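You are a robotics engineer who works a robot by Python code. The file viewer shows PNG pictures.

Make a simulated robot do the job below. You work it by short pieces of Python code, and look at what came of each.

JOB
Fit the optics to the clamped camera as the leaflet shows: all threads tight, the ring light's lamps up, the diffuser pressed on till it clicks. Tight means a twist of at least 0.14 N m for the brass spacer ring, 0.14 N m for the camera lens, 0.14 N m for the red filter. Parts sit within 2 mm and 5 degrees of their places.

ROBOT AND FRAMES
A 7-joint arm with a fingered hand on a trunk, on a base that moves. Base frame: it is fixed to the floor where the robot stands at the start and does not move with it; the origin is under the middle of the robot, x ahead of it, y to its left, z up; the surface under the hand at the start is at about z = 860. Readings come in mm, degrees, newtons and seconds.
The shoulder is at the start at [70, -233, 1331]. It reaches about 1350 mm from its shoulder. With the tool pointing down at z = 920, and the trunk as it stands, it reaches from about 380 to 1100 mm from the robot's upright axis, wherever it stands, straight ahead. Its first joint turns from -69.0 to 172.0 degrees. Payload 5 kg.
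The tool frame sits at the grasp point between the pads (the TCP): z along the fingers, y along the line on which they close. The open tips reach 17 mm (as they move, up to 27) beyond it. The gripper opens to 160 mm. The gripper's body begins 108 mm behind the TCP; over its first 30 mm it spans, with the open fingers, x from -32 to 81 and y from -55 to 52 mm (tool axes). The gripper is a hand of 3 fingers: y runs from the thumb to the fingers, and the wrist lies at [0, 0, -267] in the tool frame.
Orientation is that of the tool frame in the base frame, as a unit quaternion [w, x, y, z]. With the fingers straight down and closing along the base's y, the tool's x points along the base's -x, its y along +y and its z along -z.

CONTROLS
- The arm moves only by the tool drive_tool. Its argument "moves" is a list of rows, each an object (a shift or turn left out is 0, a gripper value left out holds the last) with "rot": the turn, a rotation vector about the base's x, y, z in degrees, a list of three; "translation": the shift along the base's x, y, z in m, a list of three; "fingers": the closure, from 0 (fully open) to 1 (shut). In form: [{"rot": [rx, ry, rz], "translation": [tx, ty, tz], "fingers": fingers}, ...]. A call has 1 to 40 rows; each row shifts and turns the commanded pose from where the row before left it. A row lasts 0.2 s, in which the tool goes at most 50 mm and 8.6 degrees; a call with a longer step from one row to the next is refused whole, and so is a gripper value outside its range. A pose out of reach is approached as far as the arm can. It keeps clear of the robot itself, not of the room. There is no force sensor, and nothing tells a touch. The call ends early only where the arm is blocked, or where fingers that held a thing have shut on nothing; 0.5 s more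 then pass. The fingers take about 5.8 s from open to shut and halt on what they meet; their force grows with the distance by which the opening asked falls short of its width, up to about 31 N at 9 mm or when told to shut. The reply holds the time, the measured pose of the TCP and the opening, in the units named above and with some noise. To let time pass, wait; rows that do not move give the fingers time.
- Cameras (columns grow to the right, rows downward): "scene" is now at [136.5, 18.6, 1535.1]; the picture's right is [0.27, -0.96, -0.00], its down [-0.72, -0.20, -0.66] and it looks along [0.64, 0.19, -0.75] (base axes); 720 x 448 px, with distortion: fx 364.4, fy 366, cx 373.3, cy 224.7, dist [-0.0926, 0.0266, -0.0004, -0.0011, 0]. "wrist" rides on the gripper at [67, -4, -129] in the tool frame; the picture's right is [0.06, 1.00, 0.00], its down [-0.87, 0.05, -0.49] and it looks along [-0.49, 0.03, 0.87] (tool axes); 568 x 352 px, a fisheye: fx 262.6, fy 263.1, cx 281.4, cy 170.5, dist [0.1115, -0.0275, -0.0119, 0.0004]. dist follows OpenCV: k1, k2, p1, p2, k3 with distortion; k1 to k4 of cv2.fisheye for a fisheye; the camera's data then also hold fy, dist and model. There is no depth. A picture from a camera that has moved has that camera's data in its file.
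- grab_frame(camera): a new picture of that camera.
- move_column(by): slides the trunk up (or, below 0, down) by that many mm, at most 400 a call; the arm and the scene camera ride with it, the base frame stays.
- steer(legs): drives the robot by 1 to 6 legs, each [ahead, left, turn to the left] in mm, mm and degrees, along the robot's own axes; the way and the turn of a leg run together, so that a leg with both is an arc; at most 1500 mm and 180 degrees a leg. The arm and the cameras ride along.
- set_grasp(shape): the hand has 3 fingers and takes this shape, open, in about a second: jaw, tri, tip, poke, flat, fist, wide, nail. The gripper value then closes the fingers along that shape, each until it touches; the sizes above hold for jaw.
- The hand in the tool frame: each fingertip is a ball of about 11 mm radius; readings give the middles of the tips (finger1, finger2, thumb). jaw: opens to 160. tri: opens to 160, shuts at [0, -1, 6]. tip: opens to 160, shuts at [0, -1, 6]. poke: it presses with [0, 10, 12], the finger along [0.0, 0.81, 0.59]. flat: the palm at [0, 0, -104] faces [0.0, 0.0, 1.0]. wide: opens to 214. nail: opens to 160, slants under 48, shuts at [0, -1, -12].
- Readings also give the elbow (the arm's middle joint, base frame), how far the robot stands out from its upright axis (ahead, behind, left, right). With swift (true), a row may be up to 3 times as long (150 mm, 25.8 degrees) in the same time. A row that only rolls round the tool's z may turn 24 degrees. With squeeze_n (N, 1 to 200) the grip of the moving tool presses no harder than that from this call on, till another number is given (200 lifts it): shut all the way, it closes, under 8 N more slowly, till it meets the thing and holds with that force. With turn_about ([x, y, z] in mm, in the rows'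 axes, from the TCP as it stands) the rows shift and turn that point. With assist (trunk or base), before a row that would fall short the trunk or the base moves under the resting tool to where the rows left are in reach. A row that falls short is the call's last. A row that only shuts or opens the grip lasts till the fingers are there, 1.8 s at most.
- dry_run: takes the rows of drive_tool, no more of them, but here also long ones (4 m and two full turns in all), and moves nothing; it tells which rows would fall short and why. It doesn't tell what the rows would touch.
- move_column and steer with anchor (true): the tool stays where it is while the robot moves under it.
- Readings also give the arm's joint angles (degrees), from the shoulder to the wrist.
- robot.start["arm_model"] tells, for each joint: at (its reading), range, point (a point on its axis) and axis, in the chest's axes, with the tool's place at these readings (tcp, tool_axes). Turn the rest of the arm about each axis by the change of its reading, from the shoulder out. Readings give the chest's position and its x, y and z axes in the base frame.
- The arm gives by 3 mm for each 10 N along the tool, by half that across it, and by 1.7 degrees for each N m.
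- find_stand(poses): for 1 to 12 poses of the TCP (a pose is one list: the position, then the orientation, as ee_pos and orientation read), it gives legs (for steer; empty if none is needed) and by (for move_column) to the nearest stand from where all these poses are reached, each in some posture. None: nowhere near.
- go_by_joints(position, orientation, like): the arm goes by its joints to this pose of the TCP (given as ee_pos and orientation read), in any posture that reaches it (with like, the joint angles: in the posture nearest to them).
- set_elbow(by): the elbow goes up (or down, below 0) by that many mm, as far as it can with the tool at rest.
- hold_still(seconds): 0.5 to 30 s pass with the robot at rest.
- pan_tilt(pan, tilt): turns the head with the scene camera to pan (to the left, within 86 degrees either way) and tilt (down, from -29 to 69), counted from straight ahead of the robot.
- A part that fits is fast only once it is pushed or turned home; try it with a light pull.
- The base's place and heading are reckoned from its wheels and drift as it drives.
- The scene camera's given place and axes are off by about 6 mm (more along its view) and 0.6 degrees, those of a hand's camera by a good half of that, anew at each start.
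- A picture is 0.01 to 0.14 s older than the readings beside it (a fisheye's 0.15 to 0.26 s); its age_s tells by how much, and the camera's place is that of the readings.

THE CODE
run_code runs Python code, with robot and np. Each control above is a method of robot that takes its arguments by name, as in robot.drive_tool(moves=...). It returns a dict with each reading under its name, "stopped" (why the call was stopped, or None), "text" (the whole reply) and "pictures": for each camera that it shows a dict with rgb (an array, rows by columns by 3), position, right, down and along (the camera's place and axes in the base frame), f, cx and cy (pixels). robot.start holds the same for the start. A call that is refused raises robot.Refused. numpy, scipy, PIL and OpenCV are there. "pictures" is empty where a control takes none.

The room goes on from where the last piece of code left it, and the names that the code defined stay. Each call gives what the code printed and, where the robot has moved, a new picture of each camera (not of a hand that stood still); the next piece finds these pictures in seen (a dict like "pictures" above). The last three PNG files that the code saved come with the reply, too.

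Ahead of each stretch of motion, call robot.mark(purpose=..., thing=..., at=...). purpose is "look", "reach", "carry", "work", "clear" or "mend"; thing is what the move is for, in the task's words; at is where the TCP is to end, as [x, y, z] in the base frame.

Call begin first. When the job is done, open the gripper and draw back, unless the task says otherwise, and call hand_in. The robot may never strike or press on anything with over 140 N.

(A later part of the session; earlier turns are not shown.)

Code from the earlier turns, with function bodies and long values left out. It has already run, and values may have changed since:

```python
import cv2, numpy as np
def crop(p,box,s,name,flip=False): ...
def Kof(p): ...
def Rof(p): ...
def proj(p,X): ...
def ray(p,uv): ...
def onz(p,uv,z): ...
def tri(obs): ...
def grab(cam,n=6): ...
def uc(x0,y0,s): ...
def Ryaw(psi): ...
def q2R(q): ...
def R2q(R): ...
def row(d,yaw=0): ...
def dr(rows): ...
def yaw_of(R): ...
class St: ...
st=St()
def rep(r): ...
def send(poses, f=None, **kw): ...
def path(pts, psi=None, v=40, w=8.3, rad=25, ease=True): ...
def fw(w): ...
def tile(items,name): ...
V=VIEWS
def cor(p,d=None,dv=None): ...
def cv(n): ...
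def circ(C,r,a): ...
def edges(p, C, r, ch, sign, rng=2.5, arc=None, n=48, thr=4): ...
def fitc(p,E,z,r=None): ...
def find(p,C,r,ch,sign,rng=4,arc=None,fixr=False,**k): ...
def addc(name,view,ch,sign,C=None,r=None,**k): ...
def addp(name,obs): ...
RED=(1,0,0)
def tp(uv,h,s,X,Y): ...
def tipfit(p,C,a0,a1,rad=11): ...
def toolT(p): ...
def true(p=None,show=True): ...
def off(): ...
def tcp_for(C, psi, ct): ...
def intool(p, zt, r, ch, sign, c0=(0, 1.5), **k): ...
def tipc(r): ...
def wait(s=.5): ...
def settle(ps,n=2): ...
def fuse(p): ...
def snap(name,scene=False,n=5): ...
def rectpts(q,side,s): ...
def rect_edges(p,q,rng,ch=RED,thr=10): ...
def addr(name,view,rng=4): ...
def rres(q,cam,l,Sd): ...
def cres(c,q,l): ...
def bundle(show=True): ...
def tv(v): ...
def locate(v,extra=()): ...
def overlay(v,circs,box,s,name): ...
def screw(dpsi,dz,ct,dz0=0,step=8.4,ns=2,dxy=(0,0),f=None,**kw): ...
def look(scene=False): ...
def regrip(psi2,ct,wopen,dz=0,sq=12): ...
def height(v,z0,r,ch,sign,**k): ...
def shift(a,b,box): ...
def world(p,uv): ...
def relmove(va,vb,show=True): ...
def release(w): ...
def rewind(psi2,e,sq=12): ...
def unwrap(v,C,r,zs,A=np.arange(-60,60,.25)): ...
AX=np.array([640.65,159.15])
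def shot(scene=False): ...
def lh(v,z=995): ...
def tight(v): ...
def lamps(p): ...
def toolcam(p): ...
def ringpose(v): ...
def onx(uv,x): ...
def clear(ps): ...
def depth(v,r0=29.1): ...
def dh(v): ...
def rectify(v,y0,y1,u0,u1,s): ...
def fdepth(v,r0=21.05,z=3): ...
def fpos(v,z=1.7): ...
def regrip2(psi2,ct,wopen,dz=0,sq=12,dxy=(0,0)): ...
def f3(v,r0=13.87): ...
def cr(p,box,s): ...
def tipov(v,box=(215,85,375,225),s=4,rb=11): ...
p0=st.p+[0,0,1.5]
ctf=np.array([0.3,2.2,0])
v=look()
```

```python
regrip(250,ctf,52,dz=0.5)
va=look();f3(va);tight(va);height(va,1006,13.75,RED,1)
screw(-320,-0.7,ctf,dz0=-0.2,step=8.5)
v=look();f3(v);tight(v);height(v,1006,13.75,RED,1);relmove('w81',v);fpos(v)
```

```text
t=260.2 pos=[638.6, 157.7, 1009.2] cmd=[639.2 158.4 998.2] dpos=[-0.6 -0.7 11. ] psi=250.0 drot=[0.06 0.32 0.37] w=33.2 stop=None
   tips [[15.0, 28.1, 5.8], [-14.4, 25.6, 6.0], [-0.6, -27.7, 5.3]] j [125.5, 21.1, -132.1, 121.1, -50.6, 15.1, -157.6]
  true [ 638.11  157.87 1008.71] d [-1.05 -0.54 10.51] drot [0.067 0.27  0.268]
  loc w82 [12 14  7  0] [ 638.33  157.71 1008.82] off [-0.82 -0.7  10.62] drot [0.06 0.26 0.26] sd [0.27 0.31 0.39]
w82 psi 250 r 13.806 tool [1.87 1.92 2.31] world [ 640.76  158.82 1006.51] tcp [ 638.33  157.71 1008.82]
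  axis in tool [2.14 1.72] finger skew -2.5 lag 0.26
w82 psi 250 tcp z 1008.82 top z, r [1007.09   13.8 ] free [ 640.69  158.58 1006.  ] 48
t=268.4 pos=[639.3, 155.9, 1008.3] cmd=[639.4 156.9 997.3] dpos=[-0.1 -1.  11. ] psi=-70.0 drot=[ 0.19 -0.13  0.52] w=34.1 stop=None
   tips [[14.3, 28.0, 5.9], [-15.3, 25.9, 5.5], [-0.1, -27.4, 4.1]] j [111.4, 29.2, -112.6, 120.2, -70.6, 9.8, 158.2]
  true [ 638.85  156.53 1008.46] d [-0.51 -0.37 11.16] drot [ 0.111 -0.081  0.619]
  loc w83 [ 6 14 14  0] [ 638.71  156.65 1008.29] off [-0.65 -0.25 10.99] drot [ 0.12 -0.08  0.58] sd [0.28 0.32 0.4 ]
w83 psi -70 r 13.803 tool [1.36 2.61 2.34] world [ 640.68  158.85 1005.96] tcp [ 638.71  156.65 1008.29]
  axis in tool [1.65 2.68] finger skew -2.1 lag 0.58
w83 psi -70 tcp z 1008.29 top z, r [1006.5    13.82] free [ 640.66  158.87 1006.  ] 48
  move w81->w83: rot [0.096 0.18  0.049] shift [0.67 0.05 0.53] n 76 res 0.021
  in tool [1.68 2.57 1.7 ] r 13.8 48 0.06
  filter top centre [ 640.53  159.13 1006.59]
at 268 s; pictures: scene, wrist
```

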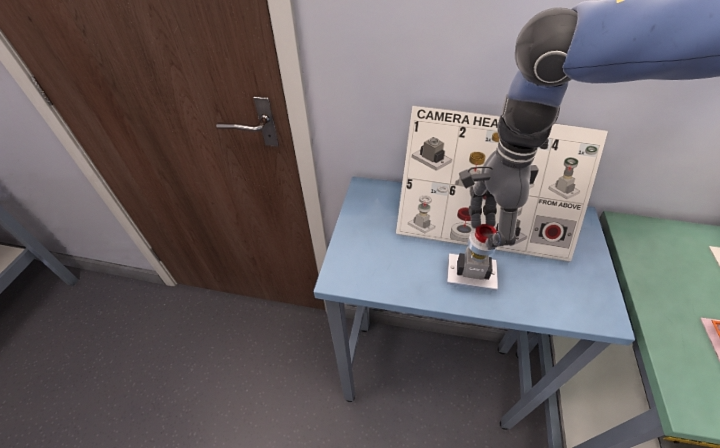

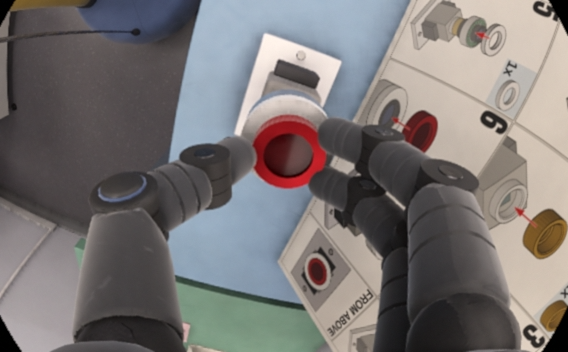

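```python
regrip(250,ctf,52,dz=0.5,sq=14)
va=look();f3(va);tight(va);height(va,1006,13.75,RED,1);relmove('w82',va);fpos(va)
screw(-230,-0.5,ctf,dz0=-0.3,step=8.5,dxy=(0,0.4))
v=look();f3(v);tight(v);height(v,1006,13.75,RED,1);fpos(v)
```

```text
t=274.8 pos=[637.8, 158.0, 1008.7] cmd=[639.2 158.4 997.8] dpos=[-1.4 -0.4 10.9] psi=250.0 drot=[-0.13  0.19  0.53] w=35.5 stop=None
   tips [[14.7, 29.6, 5.9], [-15.3, 25.9, 5.5], [0.3, -28.1, 4.1]] j [126.7, 20.1, -134.0, 121.3, -48.6, 15.4, -157.4]
  true [ 637.11  157.55 1008.25] d [-2.05 -0.86 10.45] drot [-0.088  0.321  0.538]
  loc w84 [12 14  7  0] [ 637.82  157.29 1008.5 ] off [-1.34 -1.11 10.7 ] drot [-0.1   0.3   0.55] sd [0.3  0.31 0.39]
w84 psi 250 r 13.792 tool [2.79 2.3  2.44] world [ 640.9   159.16 1006.03] tcp [ 637.82  157.29 1008.5 ]
  axis in tool [2.71 2.08] finger skew -3.7 lag 0.55
w84 psi 250 tcp z 1008.5 top z, r [1005.9    13.89] free [ 640.88  159.14 1006.  ] 48
  move w82->w84: rot [-0.035 -0.058  0.3  ] shift [-0.78 -0.72 -0.69] n 111 res 0.048
  in tool [3.15 2.26 1.7 ] r 13.79 48 0.05
  filter top centre [ 640.99  159.51 1006.78]
t=280.9 pos=[639.3, 154.3, 1009.1] cmd=[642.4 156.4 997. ] dpos=[-3.1 -2.1 12.1] psi=20.0 drot=[-0.15  0.21  1.2 ] w=33.6 stop=None
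   tips [[14.9, 24.8, 5.1], [-15.3, 29.3, 6.7], [0.2, -26.3, 4.1]] j [113.7, 28.2, -115.7, 120.0, -68.1, 11.2, 67.8]
  true [ 638.08  154.99 1009.46] d [-4.29 -1.38 12.46] drot [-0.368  0.19   1.269]
  loc w85 [ 3  6 14 14] [ 637.92  155.36 1009.75] off [-4.44 -1.01 12.75] drot [-0.35  0.19  1.29] sd [0.29 0.29 0.33]
w85 psi 20 r 13.554 tool [-4.75  2.78  4.75] world [ 641.32  159.65 1004.96] tcp [ 637.92  155.36 1009.75]
  axis in tool [-3.95  2.56] finger skew 4.5 lag 1.29
w85 psi 20 tcp z 1009.75 top z, r [1006.52   13.68] free [ 640.83  159.4  1006.  ] 48
  in tool [-3.13  2.61  1.7 ] r 13.55 48 0.06
  filter top centre [ 639.88  158.92 1008.03]
at 281 s; pictures: scene, wrist
```

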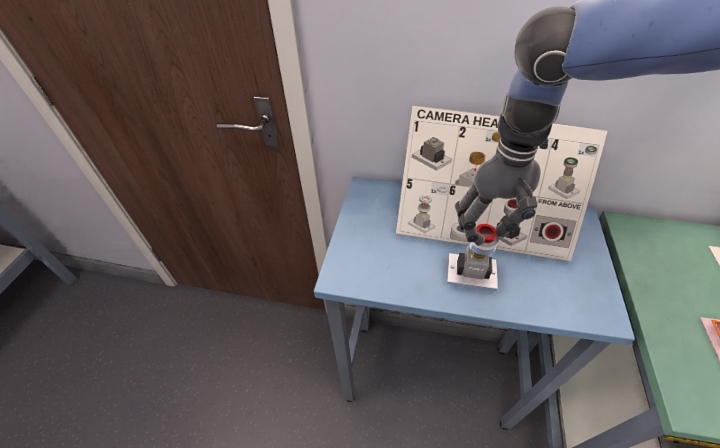

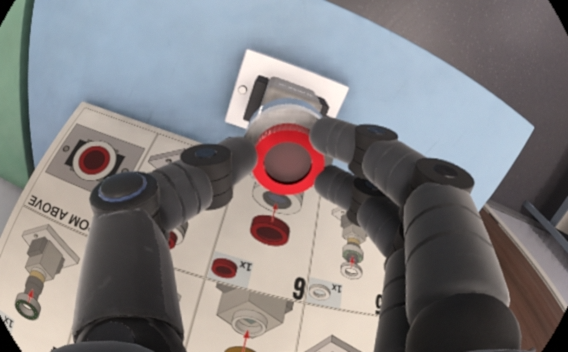

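```python
robot.mark(purpose='clear',thing='red filter',at=[641,157,1008])
v=release(62);f3(v);tight(v);height(v,1006,13.75,RED,1)
v=look(True)
crop(V[v],(215,85,360,215),6,'a.png');crop(V[v+'_s'],(450,205,520,290),10,'c.png')
```

```text
t=282.4 pos=[641.7, 155.7, 1009.6] cmd=[642.4 156.4 997. ] dpos=[-0.7 -0.7 12.6] psi=20.0 drot=[-0.02  0.11  0.62] w=62.0 stop=None
   tips [[14.6, 41.9, 6.6], [-14.5, 41.6, 5.7], [-0.3, -42.6, 4.7]] j [113.7, 28.2, -115.7, 119.9, -68.0, 11.0, 68.4]
  true [ 641.08  155.92 1008.86] d [-1.28 -0.45 11.86] drot [-0.195 -0.018  0.576]
  loc w86 [ 3  9 14 14] [ 641.07  155.64 1008.94] off [-1.29 -0.73 11.94] drot [-0.2  -0.02  0.56] sd [0.28 0.28 0.3 ]
  move w85->w86: rot [ 0.134 -0.011 -0.75 ] shift [ 3.48  0.16 -0.53] n 69 res 0.041
w86 psi 20 r 13.658 tool [-1.02  3.75  3.74] world [ 640.71  159.5  1005.19] tcp [ 641.07  155.64 1008.94]
  axis in tool [-0.84  3.45] finger skew -0.3 lag 0.56
w86 psi 20 tcp z 1008.94 top z, r [1005.59   13.8 ] free [ 640.34  159.31 1006.  ] 48
  true [ 641.08  155.92 1008.86] d [-1.28 -0.45 11.86] drot [-0.195 -0.018  0.576]
  loc w87 [ 3  9 14 14] [ 641.2   155.65 1008.62] off [-1.16 -0.72 11.62] drot [-0.21 -0.02  0.56] sd [0.28 0.28 0.3 ]
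at 282 s; pictures: scene, wrist, a.png, c.png
```

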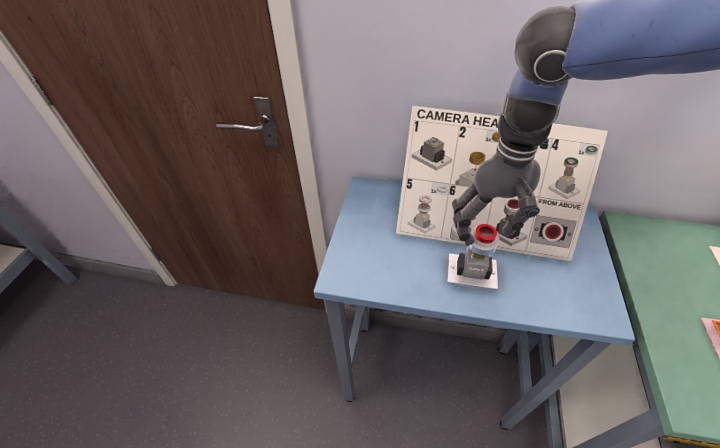

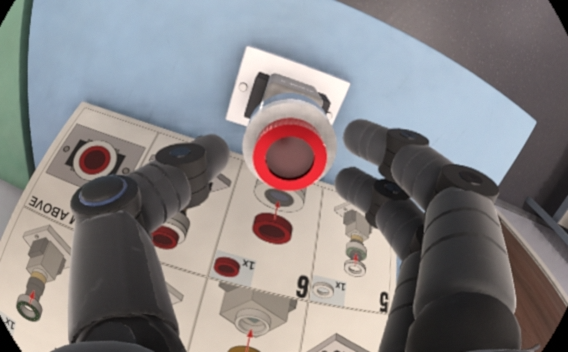

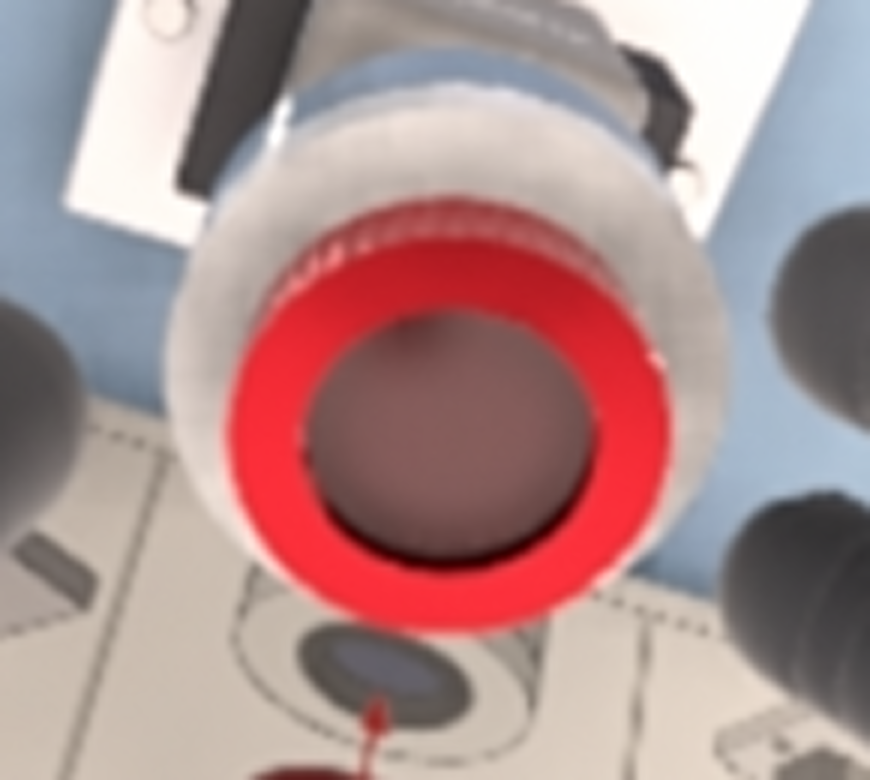

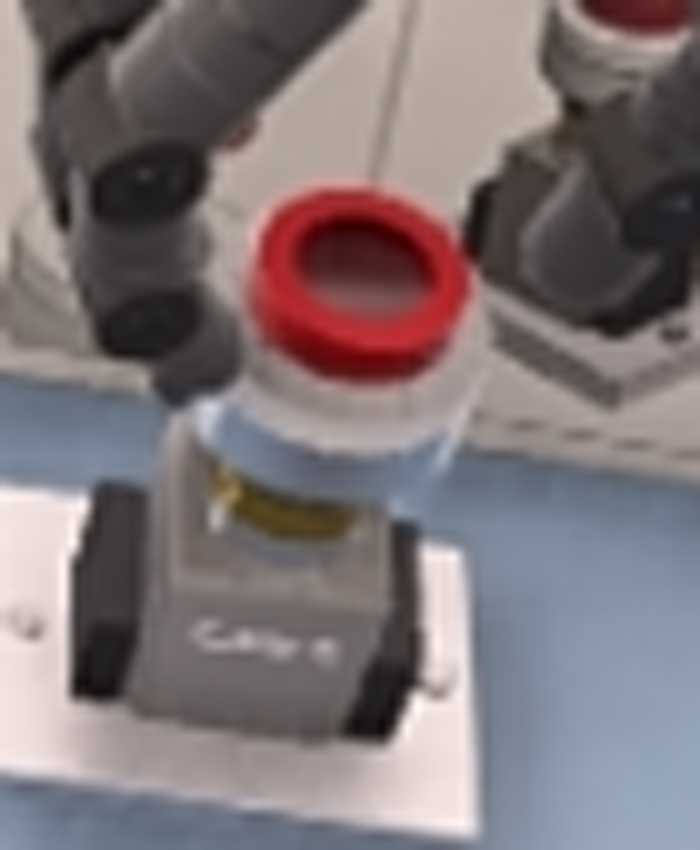

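```python
overlay('w87',[(np.r_[AX,1005.5],21.05),(np.r_[AX,993.7],21.05),(np.r_[AX,991.6],29.3),(np.r_[AX,1005.5],13.8)],(225,85,350,205),8,'a.png')
p=cv('w87')
for z in (1005.5,997,995.5,993.7):
    U_=proj(p,circ(np.r_[AX,z],21.05,np.arange(0,360,1)));print(z,U_[U_[:,1].argmin()].round(2))
im=V['w87']['rgb'].astype(float)
for y in range(113,130):print(y,im[y,287:292].mean(0).round())
```

```text
1005.5 [289.61 123.7 ]
997 [289.23 118.69]
995.5 [289.17 117.86]
993.7 [289.1  116.88]
113 [198. 185. 178.]
114 [194. 182. 175.]
115 [194. 179. 172.]
116 [196. 171. 165.]
117 [180. 135. 130.]
118 [159.  90.  88.]
119 [154.  67.  67.]
120 [162.  69.  70.]
121 [167.  75.  76.]
122 [173.  81.  82.]
123 [179.  80.  81.]
124 [176.  61.  64.]
125 [169.  36.  41.]
126 [171.  27.  33.]
127 [176.  27.  34.]
128 [179.  28.  35.]
129 [181.  28.  35.]
at 282 s; pictures: a.png
```

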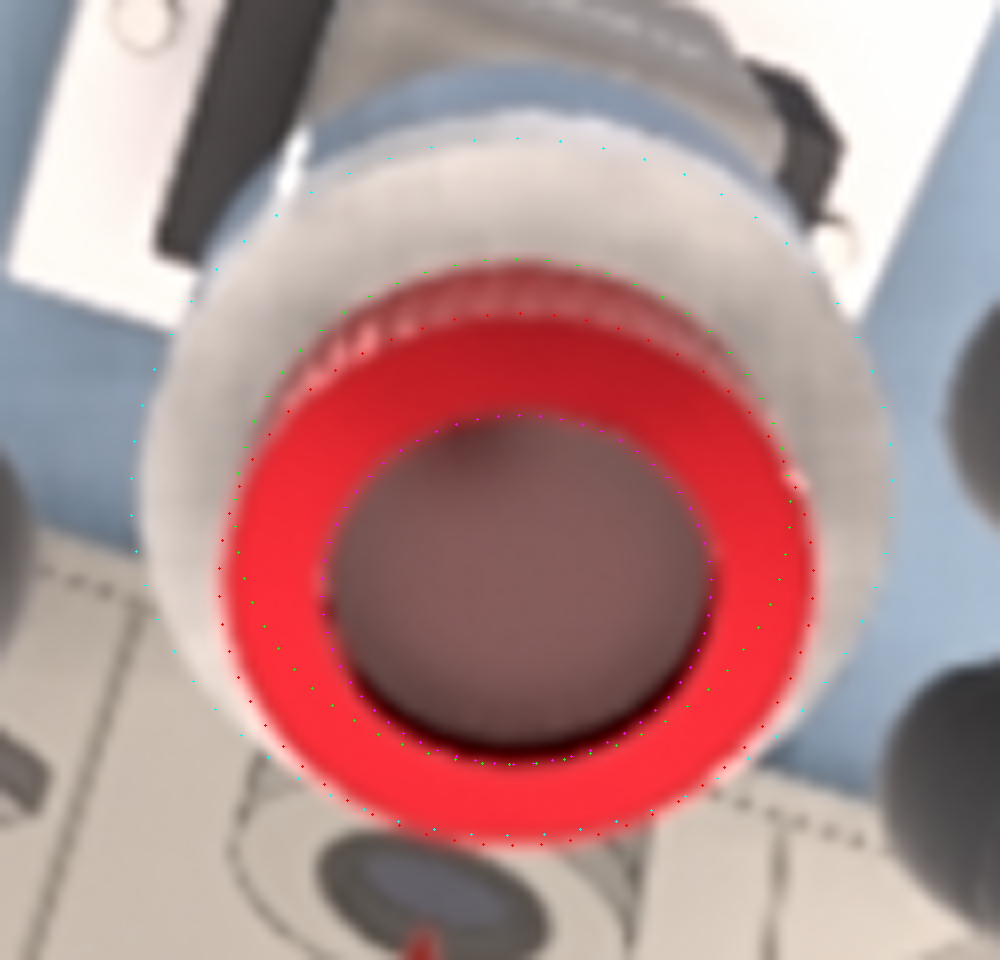

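```python
p0=st.p.copy();pe=p0+[-110,-60,120]
robot.mark(purpose='clear',thing='red filter',at=[float(x) for x in (pe+[0,0,11]).round()])
c1=p0+[0,0,80];ps=[]
n=9
for i in range(1,n+1):
    s=i/n;s=s*s*(3-2*s)
    ps.append(((1-s)**2*p0+2*s*(1-s)*c1+s*s*pe,20,fw(62+38*i/n)))
print([ (q[0]-p0).round(0).tolist() for q in ps])
send(ps)
g=robot.grab_frame(camera='scene')['pictures']['scene'];w=robot.grab_frame(camera='wrist')['pictures']['wrist']
crop(g,(430,195,540,300),8,'a.png');crop(w,(0,0,568,352),2,'b.png')
```

```text
[[-0.0, -0.0, 5.0], [-2.0, -1.0, 20.0], [-7.0, -4.0, 39.0], [-19.0, -10.0, 60.0], [-37.0, -20.0, 80.0], [-60.0, -33.0, 97.0], [-84.0, -46.0, 109.0], [-103.0, -56.0, 117.0], [-110.0, -60.0, 120.0]]
t=284.7 pos=[532.7, 96.3, 1129.0] cmd=[ 532.4   96.4 1117. ] dpos=[ 0.3 -0.1 12. ] psi=20.0 drot=[ 0.04 -0.23  0.62] w=97.3 stop=None
   tips [[14.0, 59.2, 5.6], [-15.6, 59.8, 6.0], [-0.5, -62.7, 4.4]] j [127.3, 37.7, -111.7, 135.9, -70.7, 21.3, 75.5]
at 285 s; pictures: scene, wrist, a.png, b.png
```

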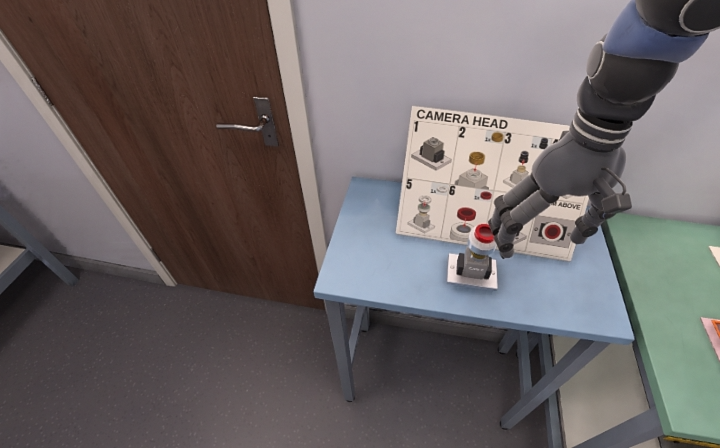

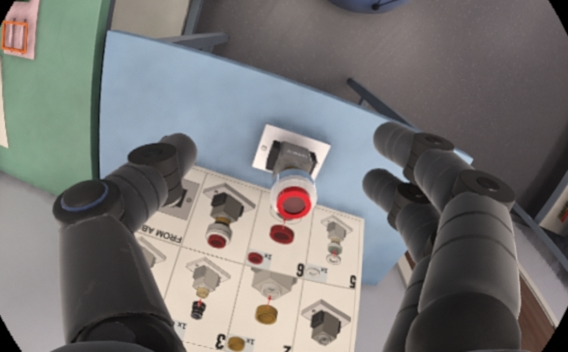

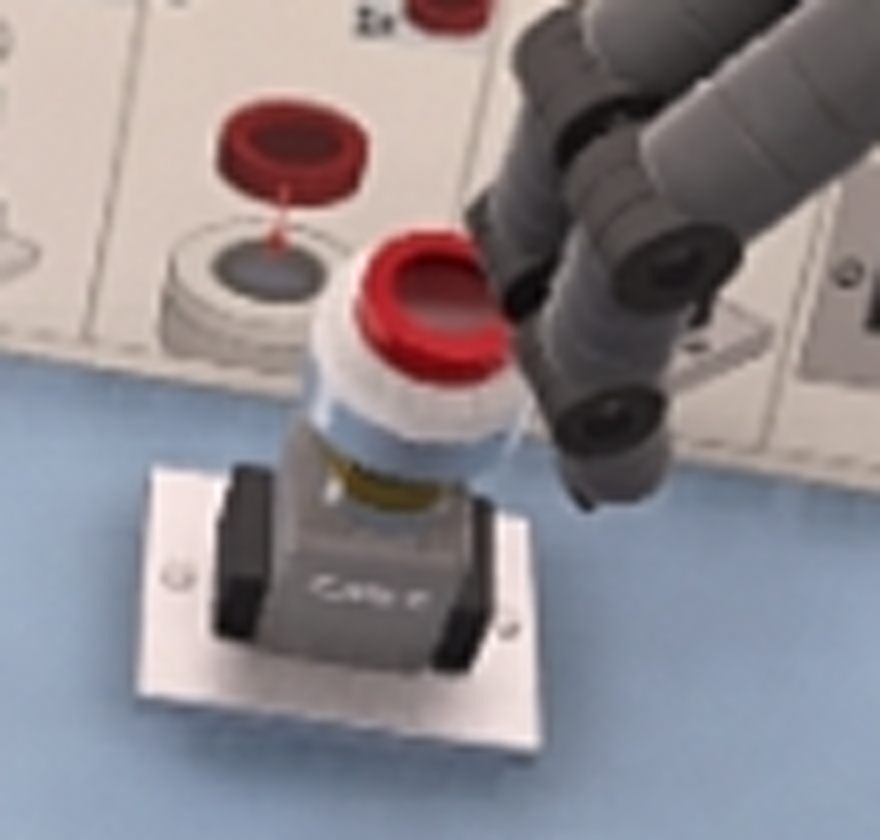

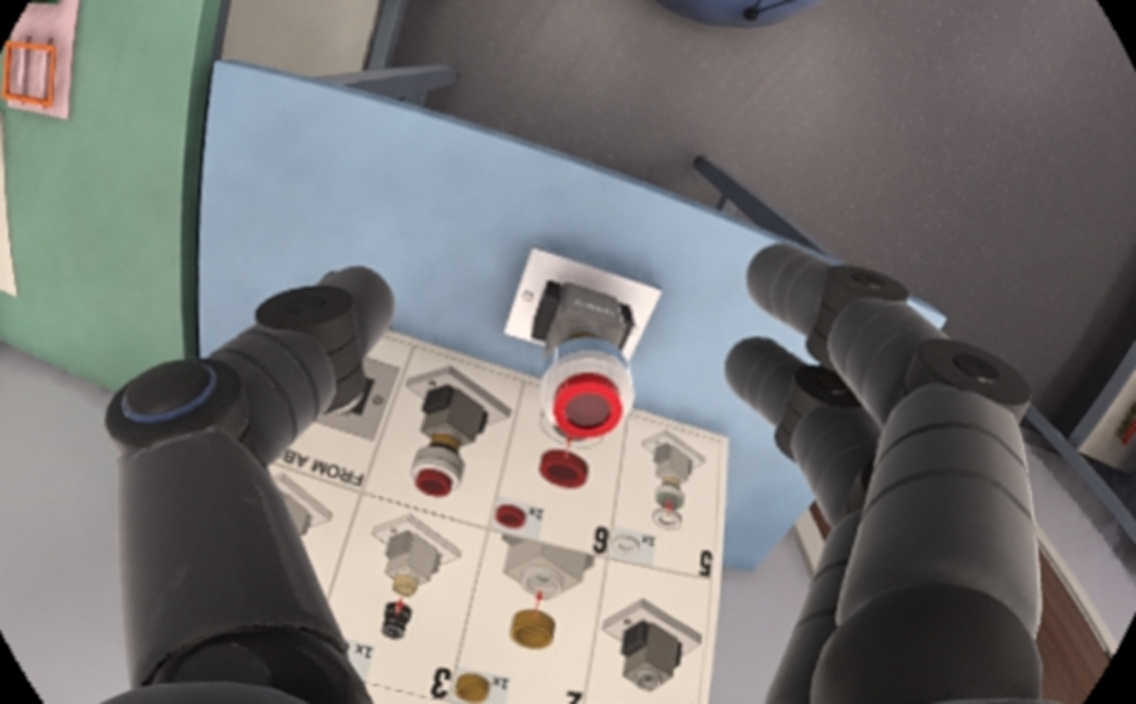

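Request:
hand_in()

```text
Handed in.
```

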